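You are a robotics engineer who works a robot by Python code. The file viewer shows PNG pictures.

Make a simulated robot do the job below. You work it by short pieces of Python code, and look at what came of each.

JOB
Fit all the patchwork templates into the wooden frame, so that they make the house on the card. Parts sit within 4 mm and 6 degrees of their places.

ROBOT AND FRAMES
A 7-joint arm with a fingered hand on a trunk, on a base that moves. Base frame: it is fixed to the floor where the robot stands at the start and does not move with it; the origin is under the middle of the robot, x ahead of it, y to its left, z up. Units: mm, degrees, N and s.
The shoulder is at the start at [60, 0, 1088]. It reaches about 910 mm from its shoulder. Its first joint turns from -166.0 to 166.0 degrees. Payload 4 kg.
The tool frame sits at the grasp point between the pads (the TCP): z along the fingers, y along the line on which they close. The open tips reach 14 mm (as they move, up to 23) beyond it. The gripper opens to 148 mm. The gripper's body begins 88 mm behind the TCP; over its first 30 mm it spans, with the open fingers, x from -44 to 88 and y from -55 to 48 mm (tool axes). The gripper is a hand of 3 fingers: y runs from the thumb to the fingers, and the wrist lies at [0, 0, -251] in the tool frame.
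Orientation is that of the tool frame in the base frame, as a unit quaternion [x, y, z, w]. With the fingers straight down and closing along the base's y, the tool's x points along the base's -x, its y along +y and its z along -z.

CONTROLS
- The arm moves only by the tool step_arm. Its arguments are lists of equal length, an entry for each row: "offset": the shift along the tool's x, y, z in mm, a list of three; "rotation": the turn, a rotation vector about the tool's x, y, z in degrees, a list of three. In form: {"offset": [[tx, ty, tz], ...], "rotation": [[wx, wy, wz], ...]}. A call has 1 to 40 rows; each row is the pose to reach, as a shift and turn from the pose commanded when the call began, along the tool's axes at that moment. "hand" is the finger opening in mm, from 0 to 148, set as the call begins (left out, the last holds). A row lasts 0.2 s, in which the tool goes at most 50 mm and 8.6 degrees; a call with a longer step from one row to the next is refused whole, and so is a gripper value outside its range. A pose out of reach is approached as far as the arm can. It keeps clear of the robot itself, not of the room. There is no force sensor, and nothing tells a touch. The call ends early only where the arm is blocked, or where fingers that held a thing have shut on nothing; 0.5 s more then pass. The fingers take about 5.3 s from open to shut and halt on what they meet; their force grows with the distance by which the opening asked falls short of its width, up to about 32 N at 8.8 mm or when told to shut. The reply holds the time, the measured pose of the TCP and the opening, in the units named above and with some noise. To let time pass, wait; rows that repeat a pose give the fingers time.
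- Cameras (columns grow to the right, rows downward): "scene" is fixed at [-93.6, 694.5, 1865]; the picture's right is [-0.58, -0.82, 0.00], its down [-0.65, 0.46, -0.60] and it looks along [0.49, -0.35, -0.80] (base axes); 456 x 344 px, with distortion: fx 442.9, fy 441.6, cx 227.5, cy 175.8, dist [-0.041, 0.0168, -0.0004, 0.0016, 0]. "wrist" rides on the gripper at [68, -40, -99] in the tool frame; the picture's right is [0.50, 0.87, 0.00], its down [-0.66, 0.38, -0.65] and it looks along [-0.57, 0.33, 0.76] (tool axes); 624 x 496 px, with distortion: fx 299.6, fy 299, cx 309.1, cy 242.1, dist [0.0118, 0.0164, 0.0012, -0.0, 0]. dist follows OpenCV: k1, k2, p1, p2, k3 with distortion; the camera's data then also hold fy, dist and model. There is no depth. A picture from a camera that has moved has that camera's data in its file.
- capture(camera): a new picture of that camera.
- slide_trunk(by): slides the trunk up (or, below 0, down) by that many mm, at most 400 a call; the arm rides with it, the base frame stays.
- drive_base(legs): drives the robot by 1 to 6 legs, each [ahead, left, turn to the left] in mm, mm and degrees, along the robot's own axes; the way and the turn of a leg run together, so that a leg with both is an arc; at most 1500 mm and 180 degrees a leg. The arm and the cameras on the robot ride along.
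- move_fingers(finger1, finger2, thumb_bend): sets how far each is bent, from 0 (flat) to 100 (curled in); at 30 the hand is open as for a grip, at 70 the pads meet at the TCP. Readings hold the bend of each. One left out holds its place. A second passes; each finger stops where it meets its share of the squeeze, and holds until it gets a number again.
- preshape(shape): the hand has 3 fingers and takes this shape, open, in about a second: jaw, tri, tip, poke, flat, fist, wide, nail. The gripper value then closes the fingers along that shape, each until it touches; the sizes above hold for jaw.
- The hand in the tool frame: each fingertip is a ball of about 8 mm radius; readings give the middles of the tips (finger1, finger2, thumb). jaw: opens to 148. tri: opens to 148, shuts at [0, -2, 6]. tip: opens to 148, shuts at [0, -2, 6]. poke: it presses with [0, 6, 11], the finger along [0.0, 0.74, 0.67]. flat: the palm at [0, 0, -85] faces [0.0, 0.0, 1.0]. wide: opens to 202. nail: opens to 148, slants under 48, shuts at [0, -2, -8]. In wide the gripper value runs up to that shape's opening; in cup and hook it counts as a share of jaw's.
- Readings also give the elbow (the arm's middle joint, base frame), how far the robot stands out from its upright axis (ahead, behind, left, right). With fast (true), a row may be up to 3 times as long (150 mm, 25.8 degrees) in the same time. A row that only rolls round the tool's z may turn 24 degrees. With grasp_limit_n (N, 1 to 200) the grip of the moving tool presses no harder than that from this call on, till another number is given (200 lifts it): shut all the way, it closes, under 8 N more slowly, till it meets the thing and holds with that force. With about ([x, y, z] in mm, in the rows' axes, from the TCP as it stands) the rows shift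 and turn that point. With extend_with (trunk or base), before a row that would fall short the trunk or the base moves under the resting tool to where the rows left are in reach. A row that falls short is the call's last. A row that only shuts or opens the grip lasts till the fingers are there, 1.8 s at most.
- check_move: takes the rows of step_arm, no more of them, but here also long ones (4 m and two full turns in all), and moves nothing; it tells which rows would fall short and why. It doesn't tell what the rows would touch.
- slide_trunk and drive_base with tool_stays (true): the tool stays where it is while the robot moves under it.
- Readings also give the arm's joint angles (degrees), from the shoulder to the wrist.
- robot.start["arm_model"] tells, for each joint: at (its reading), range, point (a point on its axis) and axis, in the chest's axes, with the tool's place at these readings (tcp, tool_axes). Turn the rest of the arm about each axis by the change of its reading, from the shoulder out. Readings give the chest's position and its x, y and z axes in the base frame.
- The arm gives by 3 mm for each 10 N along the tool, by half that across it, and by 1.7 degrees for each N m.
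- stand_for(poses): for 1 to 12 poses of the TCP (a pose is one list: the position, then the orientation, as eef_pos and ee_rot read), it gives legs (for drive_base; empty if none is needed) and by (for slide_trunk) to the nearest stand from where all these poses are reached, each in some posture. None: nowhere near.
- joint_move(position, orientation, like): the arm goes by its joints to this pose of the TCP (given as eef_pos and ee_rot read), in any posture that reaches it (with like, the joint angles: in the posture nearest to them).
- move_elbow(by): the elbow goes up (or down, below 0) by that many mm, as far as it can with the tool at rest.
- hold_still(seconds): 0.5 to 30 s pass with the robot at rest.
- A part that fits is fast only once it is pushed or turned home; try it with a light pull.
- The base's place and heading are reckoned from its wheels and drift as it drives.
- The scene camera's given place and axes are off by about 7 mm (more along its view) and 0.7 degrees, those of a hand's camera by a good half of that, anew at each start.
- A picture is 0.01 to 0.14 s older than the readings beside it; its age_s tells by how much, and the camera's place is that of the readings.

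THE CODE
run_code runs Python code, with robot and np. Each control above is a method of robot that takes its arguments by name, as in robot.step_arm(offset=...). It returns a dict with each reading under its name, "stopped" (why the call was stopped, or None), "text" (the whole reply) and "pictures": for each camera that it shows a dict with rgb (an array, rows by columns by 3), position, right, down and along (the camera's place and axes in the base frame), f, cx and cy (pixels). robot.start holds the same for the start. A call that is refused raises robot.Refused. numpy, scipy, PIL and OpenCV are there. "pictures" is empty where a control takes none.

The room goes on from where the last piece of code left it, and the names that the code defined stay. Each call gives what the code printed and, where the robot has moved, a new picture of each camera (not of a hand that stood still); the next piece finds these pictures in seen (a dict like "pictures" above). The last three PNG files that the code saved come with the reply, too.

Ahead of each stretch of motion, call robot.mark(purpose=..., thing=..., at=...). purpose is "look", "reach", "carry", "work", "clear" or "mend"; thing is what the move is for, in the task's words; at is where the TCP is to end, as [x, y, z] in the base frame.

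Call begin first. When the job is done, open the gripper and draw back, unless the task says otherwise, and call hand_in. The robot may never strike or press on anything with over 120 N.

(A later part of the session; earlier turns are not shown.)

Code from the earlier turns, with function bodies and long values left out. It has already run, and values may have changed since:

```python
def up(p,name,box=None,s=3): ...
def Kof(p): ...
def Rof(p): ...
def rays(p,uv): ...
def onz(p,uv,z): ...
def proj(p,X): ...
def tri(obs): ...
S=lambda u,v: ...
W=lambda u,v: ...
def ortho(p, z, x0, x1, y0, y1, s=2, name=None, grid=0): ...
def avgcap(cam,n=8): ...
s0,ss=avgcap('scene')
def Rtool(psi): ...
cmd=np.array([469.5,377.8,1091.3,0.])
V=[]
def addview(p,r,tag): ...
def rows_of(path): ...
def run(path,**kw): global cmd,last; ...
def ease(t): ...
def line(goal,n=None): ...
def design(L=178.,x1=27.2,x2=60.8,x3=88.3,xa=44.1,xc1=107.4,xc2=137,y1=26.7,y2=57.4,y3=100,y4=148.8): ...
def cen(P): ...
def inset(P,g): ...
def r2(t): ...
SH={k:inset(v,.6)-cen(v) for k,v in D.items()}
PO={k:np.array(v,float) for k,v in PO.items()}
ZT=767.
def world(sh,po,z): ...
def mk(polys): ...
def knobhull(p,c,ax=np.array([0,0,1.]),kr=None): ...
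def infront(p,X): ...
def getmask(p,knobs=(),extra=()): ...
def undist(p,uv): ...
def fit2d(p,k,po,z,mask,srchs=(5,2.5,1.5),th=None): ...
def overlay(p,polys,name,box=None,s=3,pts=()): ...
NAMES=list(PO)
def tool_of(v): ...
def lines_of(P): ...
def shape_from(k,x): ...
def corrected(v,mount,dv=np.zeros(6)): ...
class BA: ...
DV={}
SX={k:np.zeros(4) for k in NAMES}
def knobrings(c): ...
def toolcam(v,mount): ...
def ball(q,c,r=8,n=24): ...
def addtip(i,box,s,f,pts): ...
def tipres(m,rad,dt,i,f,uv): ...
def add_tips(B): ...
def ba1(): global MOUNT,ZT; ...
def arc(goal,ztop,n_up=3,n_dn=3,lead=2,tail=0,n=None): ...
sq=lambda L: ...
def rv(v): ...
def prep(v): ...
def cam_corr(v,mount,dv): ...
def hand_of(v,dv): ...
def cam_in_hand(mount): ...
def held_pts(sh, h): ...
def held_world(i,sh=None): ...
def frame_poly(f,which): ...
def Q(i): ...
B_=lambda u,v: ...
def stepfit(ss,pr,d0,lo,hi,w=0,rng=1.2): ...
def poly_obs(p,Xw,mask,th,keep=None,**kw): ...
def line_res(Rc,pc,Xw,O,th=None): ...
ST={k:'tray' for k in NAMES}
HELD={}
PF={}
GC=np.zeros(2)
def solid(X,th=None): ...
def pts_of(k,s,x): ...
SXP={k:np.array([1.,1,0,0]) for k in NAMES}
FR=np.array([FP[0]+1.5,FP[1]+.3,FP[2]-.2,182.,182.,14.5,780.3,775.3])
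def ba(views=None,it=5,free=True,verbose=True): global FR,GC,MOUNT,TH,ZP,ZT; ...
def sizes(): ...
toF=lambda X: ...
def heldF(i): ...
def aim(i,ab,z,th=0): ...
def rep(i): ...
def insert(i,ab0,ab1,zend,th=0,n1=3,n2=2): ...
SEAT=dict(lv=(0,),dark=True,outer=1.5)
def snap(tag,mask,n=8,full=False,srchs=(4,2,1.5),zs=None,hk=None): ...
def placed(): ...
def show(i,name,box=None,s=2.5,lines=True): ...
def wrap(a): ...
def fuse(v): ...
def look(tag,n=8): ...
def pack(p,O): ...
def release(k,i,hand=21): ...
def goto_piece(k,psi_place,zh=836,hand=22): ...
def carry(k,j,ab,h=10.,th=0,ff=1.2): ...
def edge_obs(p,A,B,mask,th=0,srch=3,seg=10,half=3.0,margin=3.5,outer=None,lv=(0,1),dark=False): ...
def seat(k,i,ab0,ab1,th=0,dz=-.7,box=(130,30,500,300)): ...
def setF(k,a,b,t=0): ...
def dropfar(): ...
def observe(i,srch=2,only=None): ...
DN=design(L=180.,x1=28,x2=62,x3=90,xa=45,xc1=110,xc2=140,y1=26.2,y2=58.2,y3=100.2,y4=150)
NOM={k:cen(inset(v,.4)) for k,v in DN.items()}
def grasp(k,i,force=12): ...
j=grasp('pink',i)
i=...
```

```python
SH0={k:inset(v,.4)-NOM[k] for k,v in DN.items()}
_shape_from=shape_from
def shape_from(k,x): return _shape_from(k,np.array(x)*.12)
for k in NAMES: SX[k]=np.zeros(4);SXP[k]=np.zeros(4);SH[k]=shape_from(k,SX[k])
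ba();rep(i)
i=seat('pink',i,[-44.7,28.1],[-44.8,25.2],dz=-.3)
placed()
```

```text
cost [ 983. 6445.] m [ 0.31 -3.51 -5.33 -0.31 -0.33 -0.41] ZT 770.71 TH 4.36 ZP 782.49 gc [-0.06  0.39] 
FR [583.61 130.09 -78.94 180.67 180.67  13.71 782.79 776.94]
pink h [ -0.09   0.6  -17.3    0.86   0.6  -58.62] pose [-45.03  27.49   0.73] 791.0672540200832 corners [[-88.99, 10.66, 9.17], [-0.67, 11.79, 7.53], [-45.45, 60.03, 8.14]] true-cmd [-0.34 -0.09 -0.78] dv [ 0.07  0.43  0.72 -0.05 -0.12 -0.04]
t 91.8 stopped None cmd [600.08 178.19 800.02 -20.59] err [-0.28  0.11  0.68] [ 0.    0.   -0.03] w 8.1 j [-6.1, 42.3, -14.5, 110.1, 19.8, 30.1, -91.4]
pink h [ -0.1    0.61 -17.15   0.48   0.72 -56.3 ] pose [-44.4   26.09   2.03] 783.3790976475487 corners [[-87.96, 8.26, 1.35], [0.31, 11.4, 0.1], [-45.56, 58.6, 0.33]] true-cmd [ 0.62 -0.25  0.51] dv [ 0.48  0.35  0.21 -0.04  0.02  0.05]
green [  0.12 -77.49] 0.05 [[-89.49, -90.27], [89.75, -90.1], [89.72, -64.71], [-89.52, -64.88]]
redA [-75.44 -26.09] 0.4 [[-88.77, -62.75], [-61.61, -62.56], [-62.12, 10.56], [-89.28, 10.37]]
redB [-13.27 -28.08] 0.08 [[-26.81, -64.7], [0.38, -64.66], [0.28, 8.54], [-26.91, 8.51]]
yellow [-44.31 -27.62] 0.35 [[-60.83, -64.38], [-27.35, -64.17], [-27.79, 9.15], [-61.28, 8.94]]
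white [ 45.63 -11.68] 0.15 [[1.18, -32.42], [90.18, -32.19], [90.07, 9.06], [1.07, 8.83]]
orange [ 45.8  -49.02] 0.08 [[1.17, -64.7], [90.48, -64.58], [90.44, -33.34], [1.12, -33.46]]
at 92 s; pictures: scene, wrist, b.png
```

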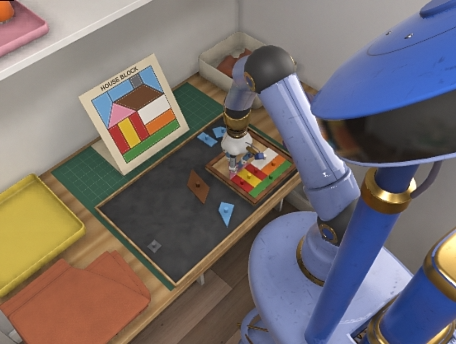

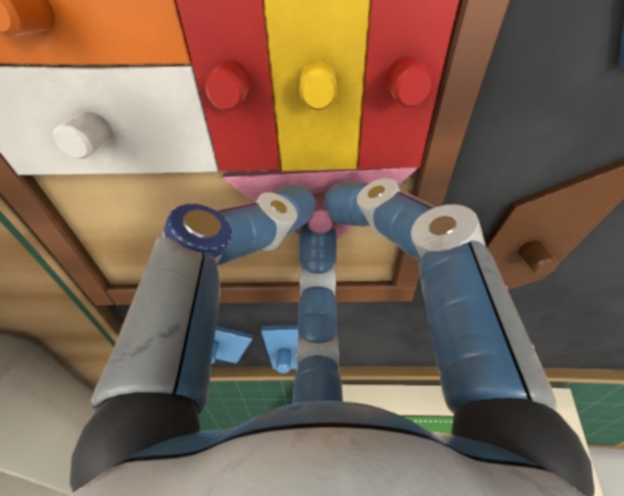

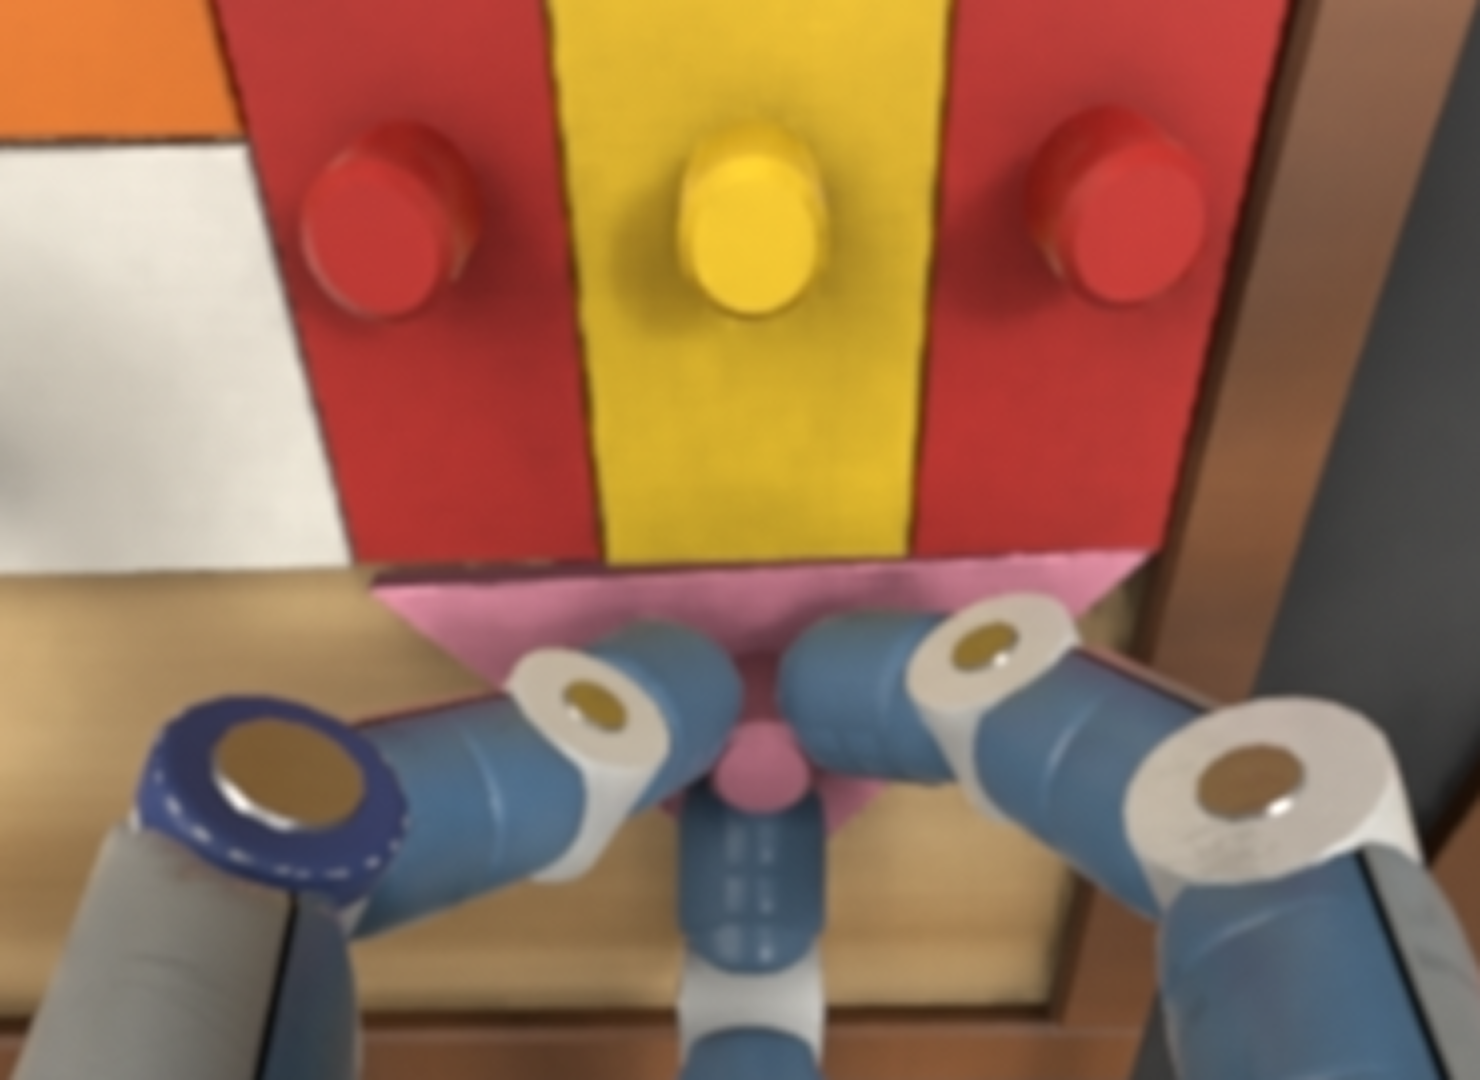

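```python
s2=('redA',len(V));PF[s2]=PF[ST['redA']].copy();ST['redA']=s2;V[i]['st']['redA']=s2;setF('redA',-75.5,-28.1)
for s in(2,1.5): observe(i,s);ba([i],free=False)
rep(i)
g=aim(i,[-44.7,25.5],FR[6]+.2,0.1)
r=run([g])
i=snap('pink_home',7,zs=.3,hk=SEAT,srchs=(3,2,1.5));rep(i);placed();up(V[i],'b.png',(130,30,500,300),4)
```

```text
pink h [ -0.1    0.61 -17.16   0.52   0.64 -56.33] pose [-44.4   26.1    2.01] 783.3703552784581 corners [[-87.97, 8.3, 1.31], [0.31, 11.39, 0.07], [-45.54, 58.62, 0.37]] true-cmd [ 0.63 -0.26  0.51] dv [ 0.48  0.35  0.2  -0.03  0.02  0.05]
t 92.5 stopped None cmd [599.43 178.37 799.64 -22.5 ] err [ 1.17 -0.47  0.46] [0.   0.   0.13] w 8.2 j [-6.4, 42.2, -14.9, 110.3, 20.3, 30.0, -90.1]
pink h [ -0.04   0.58 -16.91   0.34   0.38 -56.04] pose [-44.67  24.85   0.54] 783.1785416707056 corners [[-88.68, 8.17, 0.88], [-0.35, 9.0, 0.05], [-44.98, 57.39, 0.25]] true-cmd [-0.1  -0.32  0.46] dv [-0.92  0.28  0.32  0.02  0.09 -0.01]
green [  0.12 -77.49] 0.05 [[-89.49, -90.27], [89.75, -90.1], [89.72, -64.71], [-89.52, -64.88]]
redA [-75.44 -28.1 ] 0.76 [[-88.54, -64.83], [-61.37, -64.48], [-62.34, 8.63], [-89.5, 8.28]]
redB [-13.32 -28.08] -0.01 [[-26.92, -64.68], [0.27, -64.68], [0.28, 8.52], [-26.91, 8.53]]
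yellow [-44.32 -27.62] 0.47 [[-60.76, -64.41], [-27.28, -64.14], [-27.88, 9.18], [-61.37, 8.91]]
white [ 45.58 -11.65] 0.08 [[1.11, -32.34], [90.11, -32.22], [90.05, 9.04], [1.05, 8.91]]
orange [ 45.75 -49.  ] 0.04 [[1.11, -64.65], [90.42, -64.58], [90.4, -33.34], [1.08, -33.41]]
at 92 s; pictures: scene, wrist, b.png
```

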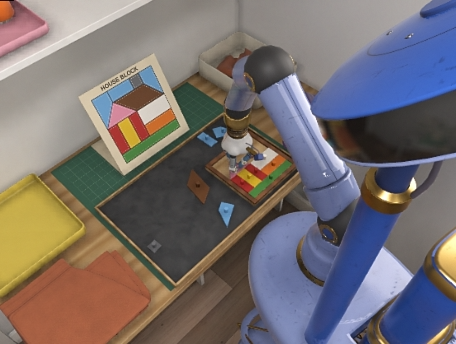

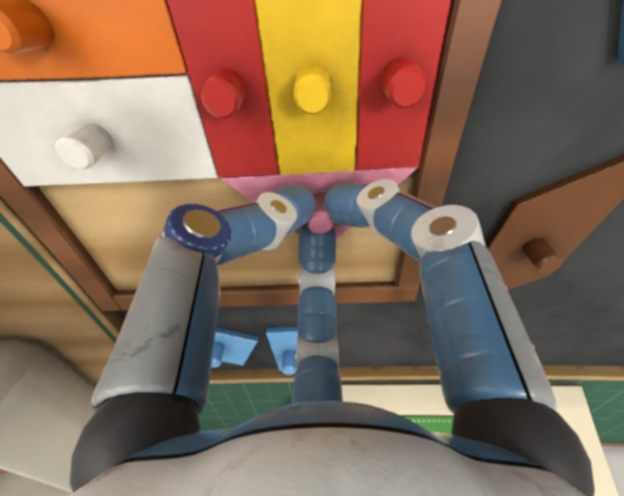

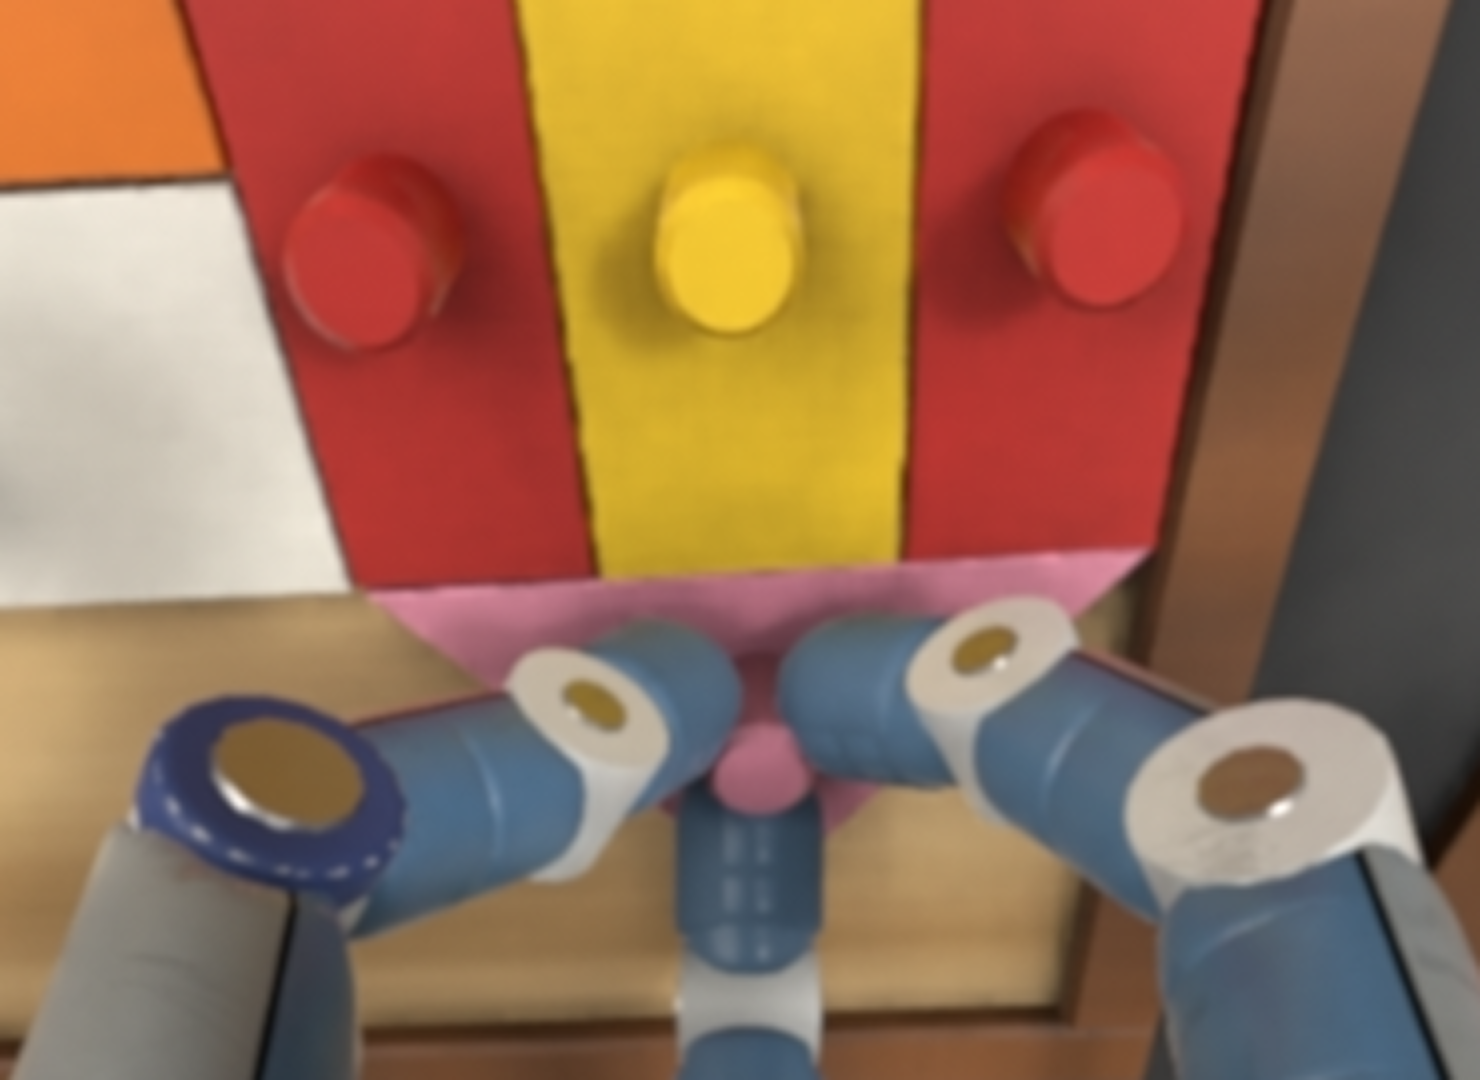

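```python
print(onz(s0,[S(928,345),S(648,180)],765))
for z in(820,850,880): print(onz(s0,[S(935,265),S(645,85)],z))
```

```text
[[ 772.7   -36.73  765.  ]
 [1035.36   27.88  765.  ]]
[[ 789.15  -51.96  820.  ]
 [1071.      4.2   820.  ]]
[[ 763.81  -30.53  850.  ]
 [1037.56   24.02  850.  ]]
[[ 738.47   -9.1   880.  ]
 [1004.13   43.84  880.  ]]
at 92 s; pictures: none, as the robot has not moved
```

```python
release('pink',i,22);setF('pink',-44.7,25.0,.2)
i=goto_piece('blueL',-22);show(i,'a.png',(0,0,624,400),2.5)
```

```text
t 93.6 stopped None cmd [599.43 178.37 799.64 -22.5 ] err [ 1.17 -0.37  0.06] [0.13 0.09 0.24] w 21.8 j [-6.3, 42.3, -14.8, 110.3, 20.3, 30.0, -90.1]
t 96.9 stopped None cmd [761.64 117.36 836.    40.96] err [ 1.56 -0.96  1.1 ] [0.11 0.04 0.  ] w 21.8 j [8.7, 60.3, -2.3, 61.1, 2.4, 58.8, -142.0]
cost [1128. 7120.] m [ 0.31 -3.49 -5.31 -0.31 -0.33 -0.42] ZT 770.66 TH 4.36 ZP 782.49 gc [-0.08  0.44] 
FR [583.66 130.07 -78.93 180.69 180.69  13.71 782.77 776.93]
blueL [761.73 117.64 -15.96] [44.17 78.32] [-0.28 -0.37 -0.36  0.  ] true-cmd [ 1.39 -0.55 -0.02]
at 97 s; pictures: scene, wrist, rel.png, a.png
```

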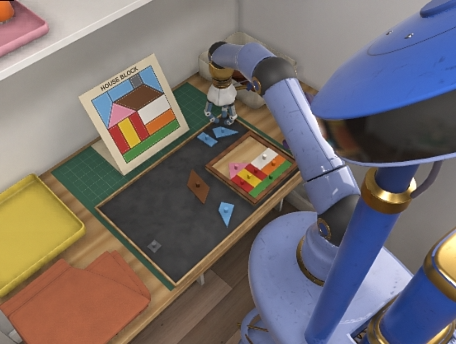

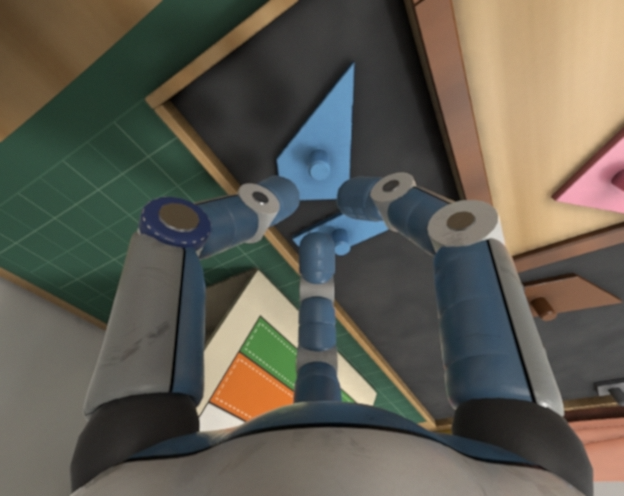

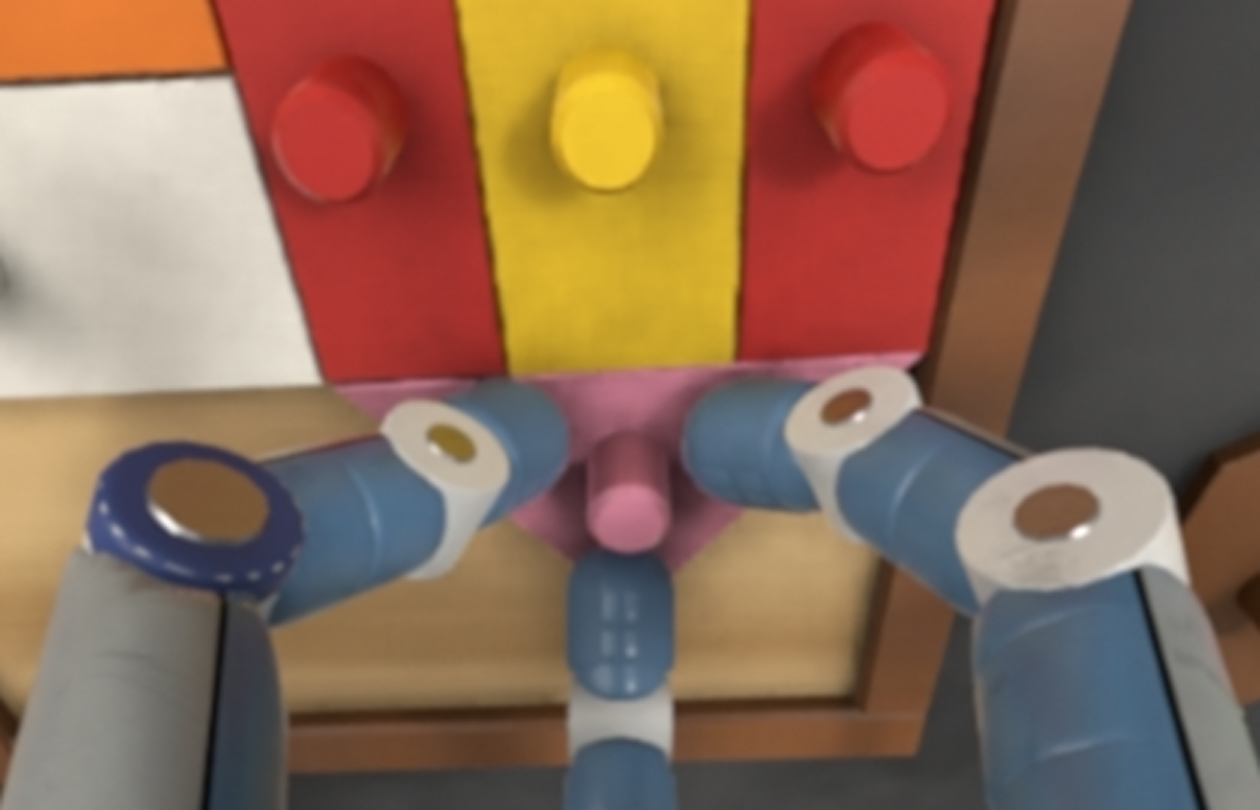

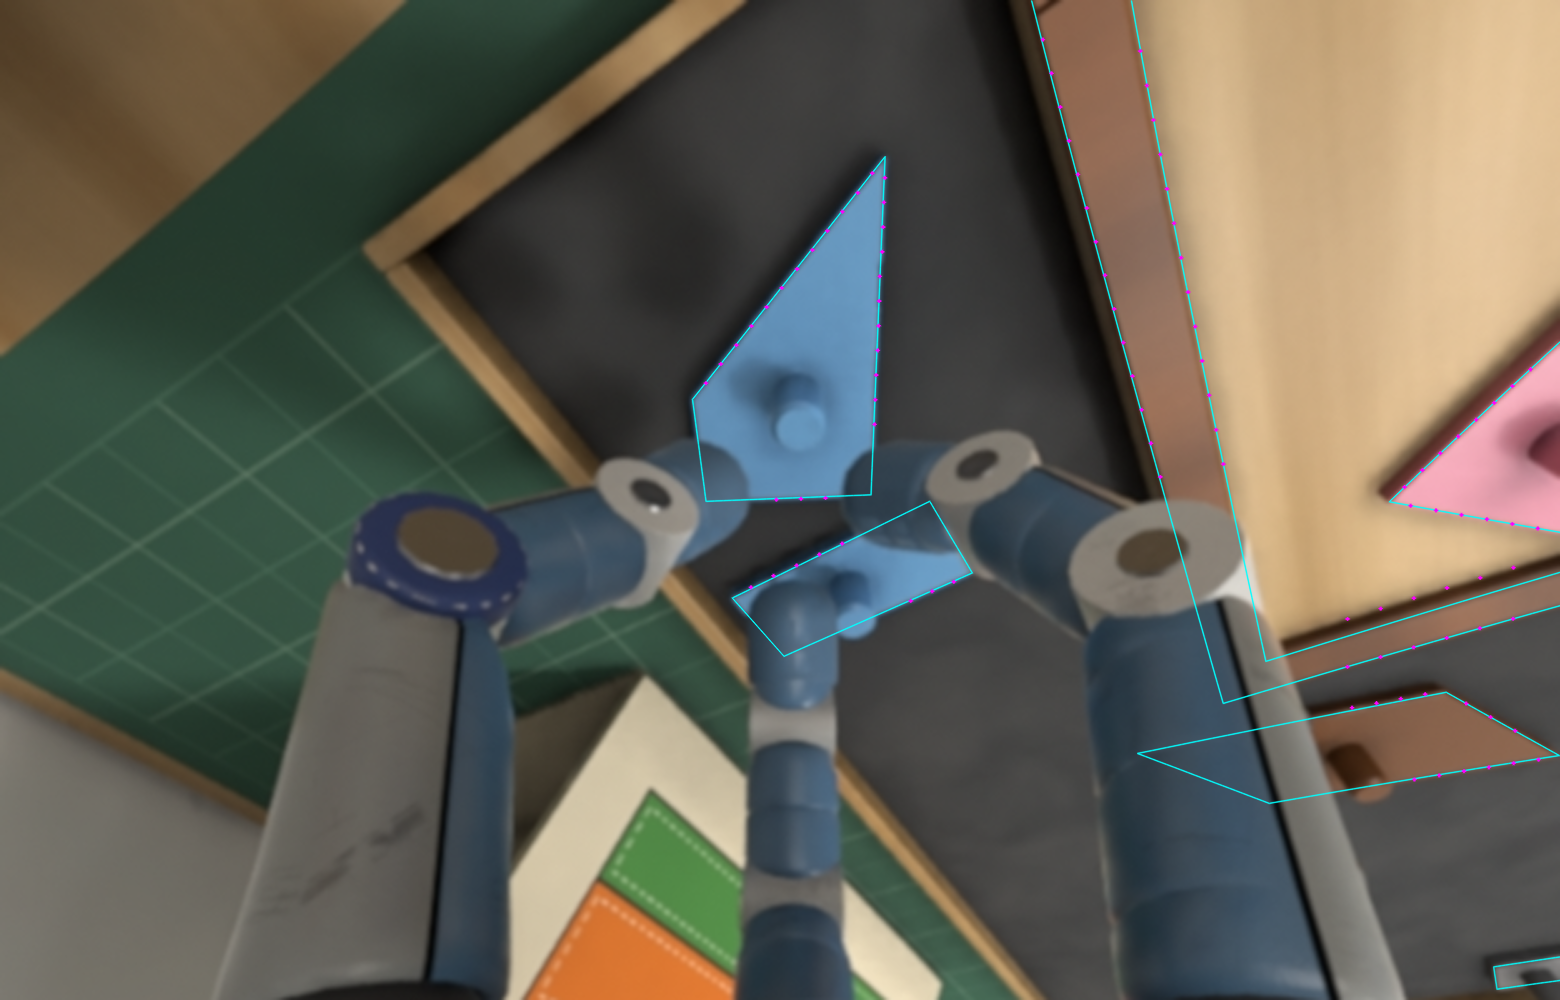

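```python
overlay(Q(i),knobrings(np.r_[PO['blueL'][:2],ZT]),'a.png',(270,120,370,210),10)
from scipy.optimize import minimize
def sep(A,Bp):
    best=-1e9
    for P,Qq in((A,Bp),(Bp,A)):
        n,d=lines_of(P);best=max(best,((Qq@n.T).min(0)-d).max())
    return best
def clear(k,x):
    P=SH[k]@r2(x[2]).T+x[:2];c={'L':P[:,0].min()+FR[3]/2,'R':FR[3]/2-P[:,0].max(),'T':FR[4]/2-P[:,1].max()}
    for n in NAMES:
        if isinstance(ST[n],tuple) and n!=k: c[n]=sep(P,toF(world(SH[n],PF[ST[n]],0)))
    return c
def best(k,cap=2.0):
    f=lambda x:np.log(sum(np.exp(-4*min(v,cap+1)) for v in clear(k,x).values()))/4+.02*((x[:2]-NOM[k])**2).sum()+.1*x[2]**2
    x=minimize(f,np.r_[NOM[k],0.01],method='Powell').x;print(k,'entry',x,{a:round(float(b),2) for a,b in clear(k,x).items() if b<5});return x
placed();x=best('blueL')
```

```text
green [  0.08 -77.54] 0.05 [[-89.53, -90.31], [89.71, -90.16], [89.69, -64.77], [-89.55, -64.92]]
redA [-75.47 -28.14] 0.75 [[-88.57, -64.87], [-61.41, -64.52], [-62.37, 8.59], [-89.53, 8.23]]
redB [-13.36 -28.13] -0.01 [[-26.94, -64.73], [0.22, -64.73], [0.23, 8.47], [-26.93, 8.48]]
yellow [-44.36 -27.66] 0.47 [[-60.79, -64.46], [-27.33, -64.18], [-27.92, 9.13], [-61.39, 8.86]]
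white [ 45.55 -11.7 ] 0.08 [[1.06, -32.41], [90.1, -32.29], [90.04, 9.0], [1.0, 8.88]]
orange [ 45.72 -49.05] 0.04 [[1.06, -64.7], [90.39, -64.64], [90.37, -33.4], [1.04, -33.46]]
pink [-44.71  25.14] 0.66 [[-88.73, 8.36], [-0.33, 9.37], [-45.06, 57.69]]
blueL entry [-70.34  60.28   0.  ] {'L': 1.27, 'T': 1.29, 'redA': 2.51, 'pink': 1.21}
at 97 s; pictures: a.png
```

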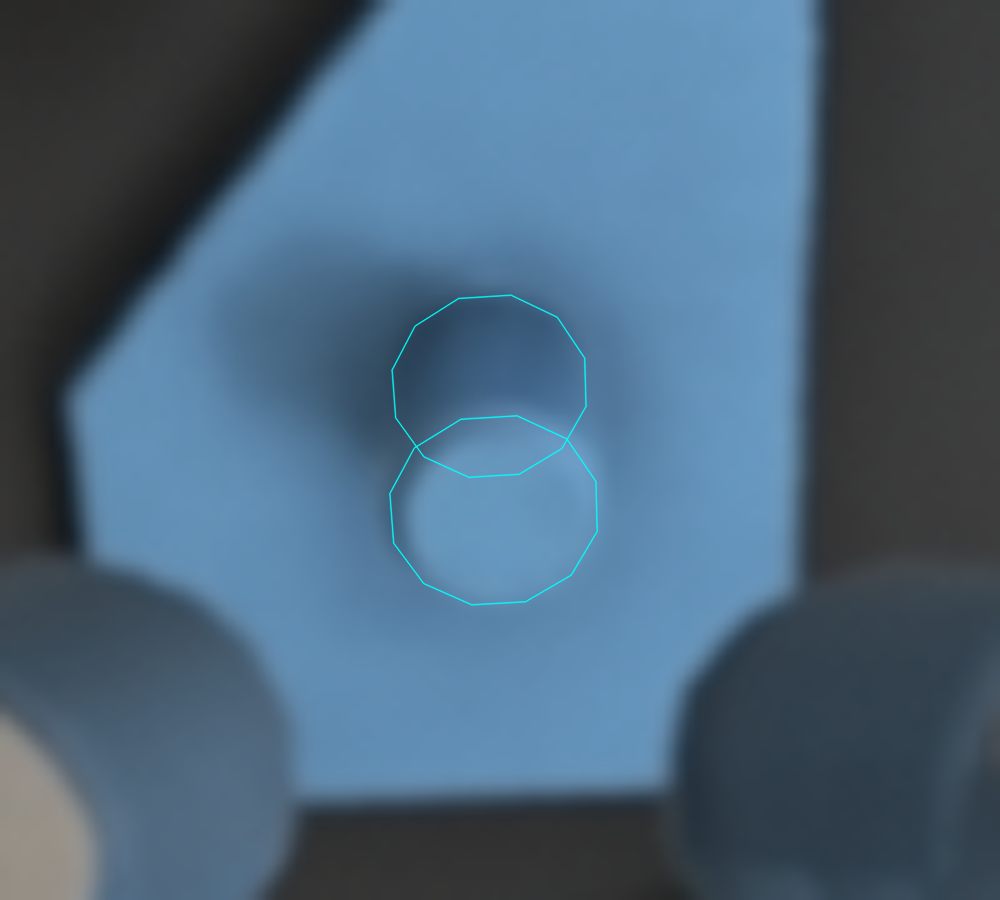

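```python
j=grasp('blueL',i)
if 4<last['width']<12.5:
    i=carry('blueL',j,x[:2],ff=.2,h=9);placed();show(i,'a.png',(60,0,560,370),3);x=best('blueL')
```

```text
t 98.3 stopped None cmd [761.1  117.74 788.47  40.96] err [ 0.8   0.06 -0.97] [0. 0. 0.] w 21.8 j [8.9, 64.9, -1.8, 60.9, 2.0, 54.3, -141.7]
t 99.4 stopped None cmd [761.1  117.74 788.47  40.96] err [ 0.8   0.16 -0.87] [0. 0. 0.] w 8.6 j [8.9, 64.9, -1.8, 60.9, 2.0, 54.3, -141.7]
grip [  0.63   1.19 -16.27   0.5   -0.51 -53.95] shift [-1.17  1.68] true-cmd [-0.14  0.16 -1.3 ]
t 103.3 stopped None cmd [629.2  210.24 808.04 -25.18] err [-0.3  -2.04 -0.54] [-0.2   0.16  0.22] w 9.0 j [-10.5, 44.2, -15.3, 103.7, 18.7, 34.7, -81.2]
cost [1272. 7487.] m [ 0.26 -3.48 -5.22 -0.31 -0.32 -0.41] ZT 770.59 TH 4.38 ZP 782.36 gc [0.02 0.55] 
FR [583.73 130.04 -78.94 180.73 180.74  13.66 782.72 776.83]
blueL h [  0.18   0.94 -15.87   1.85  -0.91 -52.83] pose [-69.92  60.9    1.16] 791.8999813164919 corners [[-87.7, 10.99, 8.16], [-44.48, 60.77, 8.76], [-45.06, 90.21, 9.54], [-89.25, 89.31, 10.23]] true-cmd [ 0.13 -0.86 -0.27] dv [-0.74  0.79  0.2  -0.01  0.06  0.01]
green [  0.05 -77.6 ] 0.06 [[-89.57, -90.38], [89.7, -90.21], [89.67, -64.81], [-89.6, -64.98]]
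redA [-75.43 -28.3 ] 0.52 [[-88.68, -64.98], [-61.51, -64.73], [-62.18, 8.38], [-89.34, 8.14]]
redB [-13.37 -28.29] -0.0 [[-26.95, -64.9], [0.2, -64.9], [0.21, 8.32], [-26.95, 8.32]]
yellow [-44.28 -27.99] 0.38 [[-60.77, -64.77], [-27.31, -64.55], [-27.79, 8.78], [-61.26, 8.56]]
white [ 45.51 -11.69] 0.07 [[1.01, -32.39], [90.07, -32.28], [90.01, 9.02], [0.96, 8.91]]
orange [ 45.68 -49.1 ] 0.05 [[1.02, -64.76], [90.37, -64.69], [90.34, -33.44], [1.0, -33.51]]
pink [-44.85  25.36] 0.59 [[-88.89, 8.63], [-0.5, 9.54], [-45.17, 57.92]]
blueL entry [-70.45  60.39  -0.  ] {'L': 1.16, 'T': 1.18, 'redA': 2.68, 'pink': 1.09}
at 103 s; pictures: scene, wrist, a.png
```

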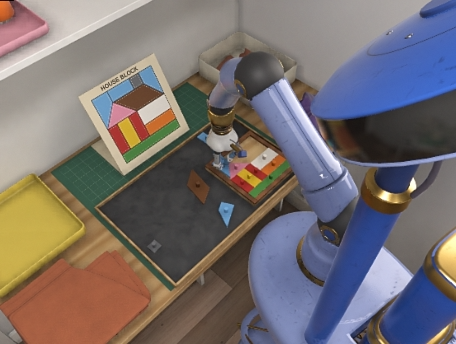

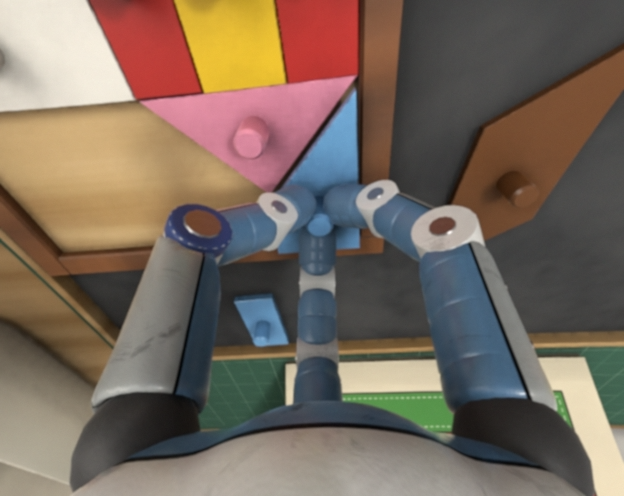

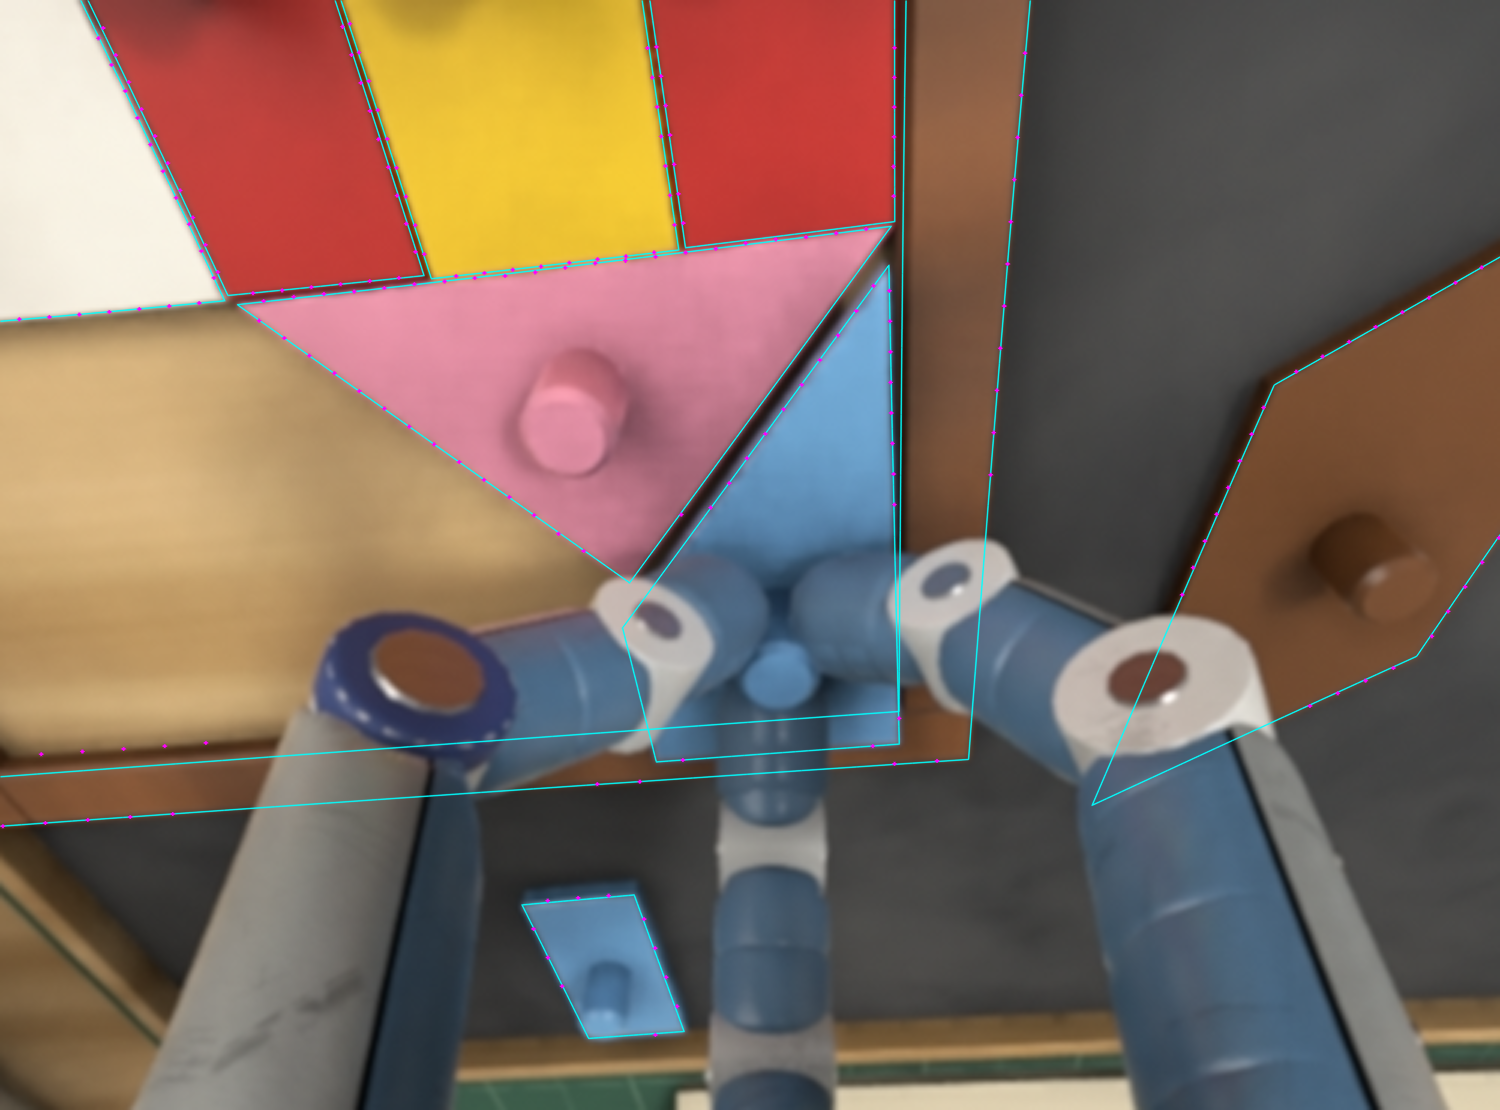

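```python
i=seat('blueL',i,[-70.4,60.1],[-70.9,60.7],dz=-.5)
```

```text
t 104.3 stopped None cmd [628.81 211.16 798.17 -26.34] err [-0.51 -1.66  0.93] [-0.2   0.16 -0.01] w 9.0 j [-10.4, 45.1, -15.1, 104.0, 19.3, 33.6, -80.2]
blueL h [  0.46   1.11 -15.8    1.17  -0.46 -52.37] pose [-70.8   59.59   0.2 ] 783.4369008484865 corners [[-89.39, 9.97, 0.25], [-45.36, 59.04, 0.45], [-45.46, 88.49, 0.84], [-89.66, 88.33, 1.28]] true-cmd [-1.16 -1.1   1.07] dv [-0.7   0.59 -0.03 -0.04  0.06  0.06]
at 104 s; pictures: scene, wrist, b.png
```

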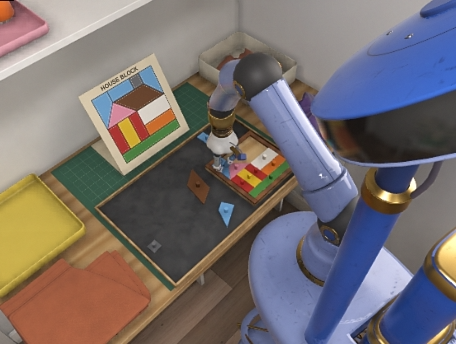

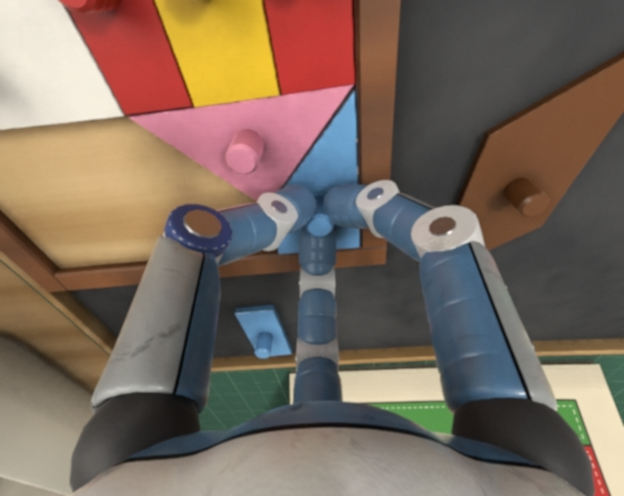

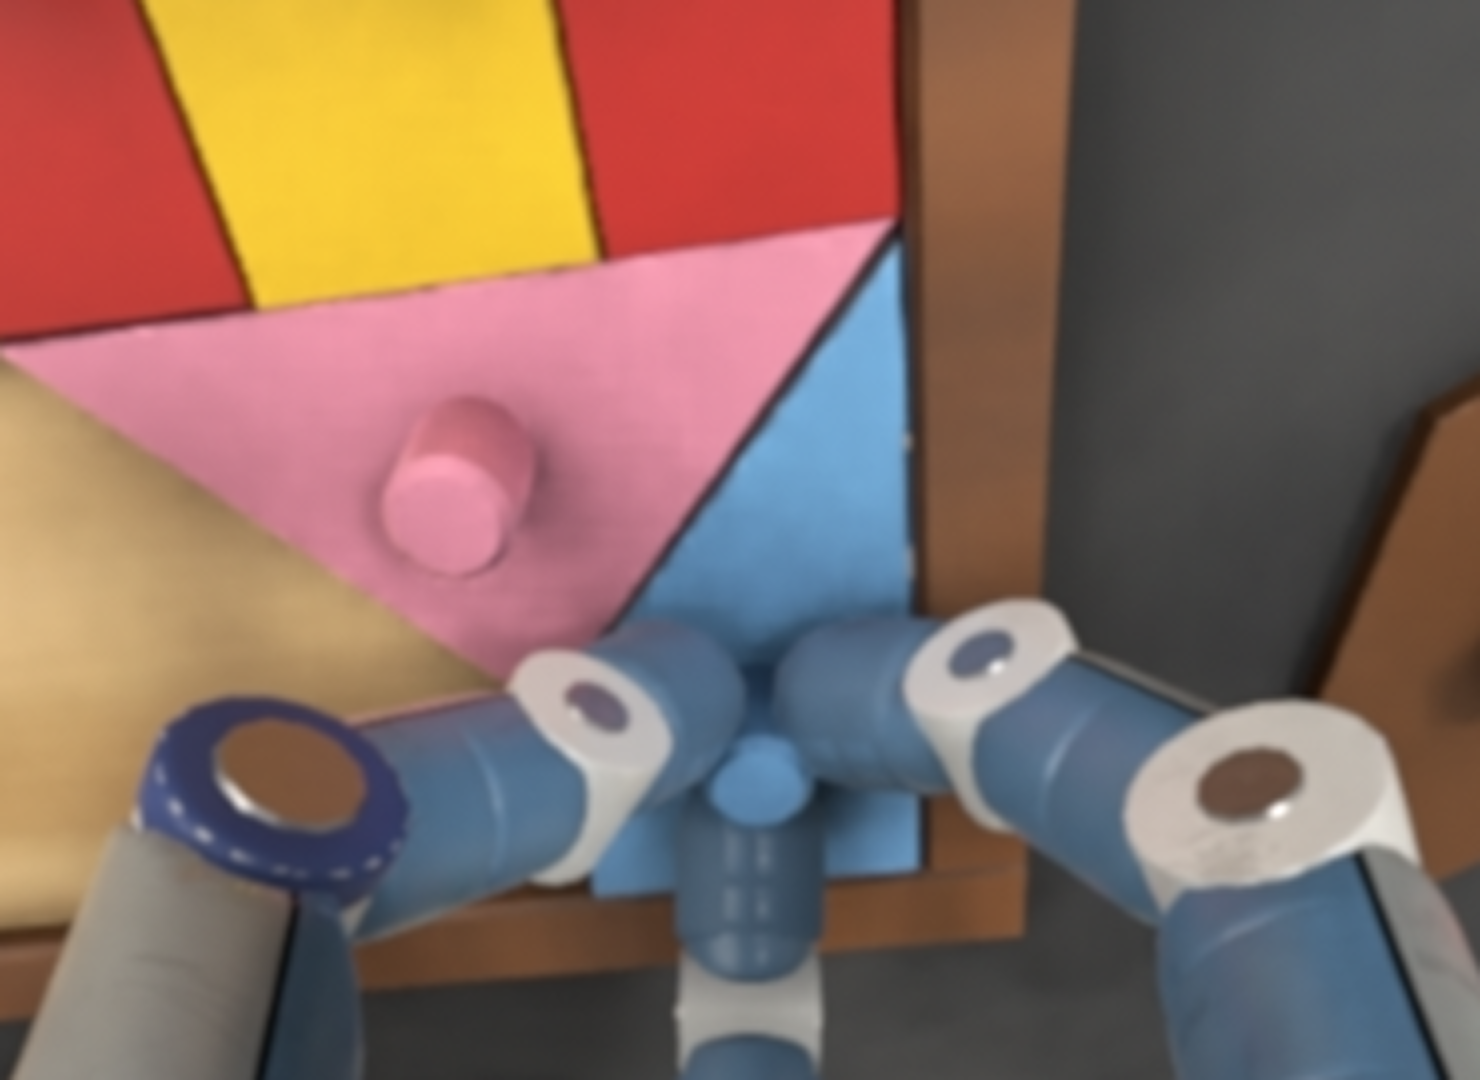

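```python
release('blueL',i,22)
i=goto_piece('blueR',-16);show(i,'a.png',(0,0,624,400),2.5);x=best('blueR')
```

```text
t 105.8 stopped None cmd [628.81 211.16 798.17 -26.34] err [-0.31 -1.26  0.93] [-0.2   0.16 -0.01] w 24.4 j [-10.5, 45.2, -15.1, 103.9, 19.3, 33.6, -80.2]
t 108.7 stopped None cmd [493.41 292.44 836.   -77.52] err [-1.41 -1.74  0.4 ] [ 0.09 -0.07  0.34] w 22.6 j [-38.1, 29.3, -29.2, 132.2, 33.9, 25.4, -31.9]
cost [1311. 7816.] m [ 0.27 -3.49 -5.21 -0.31 -0.32 -0.41] ZT 770.58 TH 4.39 ZP 782.34 gc [0.02 0.57] 
FR [583.74 130.01 -78.94 180.72 180.74  13.66 782.71 776.82]
blueR [ 493.94  292.49 -140.43] [39.23 78.24] [ 0.22 -0.16 -0.45  0.  ] true-cmd [ 0.24 -1.34  0.69]
blueR entry [71.6  60.04 -0.  ] {'R': 2.12, 'T': 1.57, 'white': 1.59}
at 109 s; pictures: scene, wrist, rel.png, a.png
```

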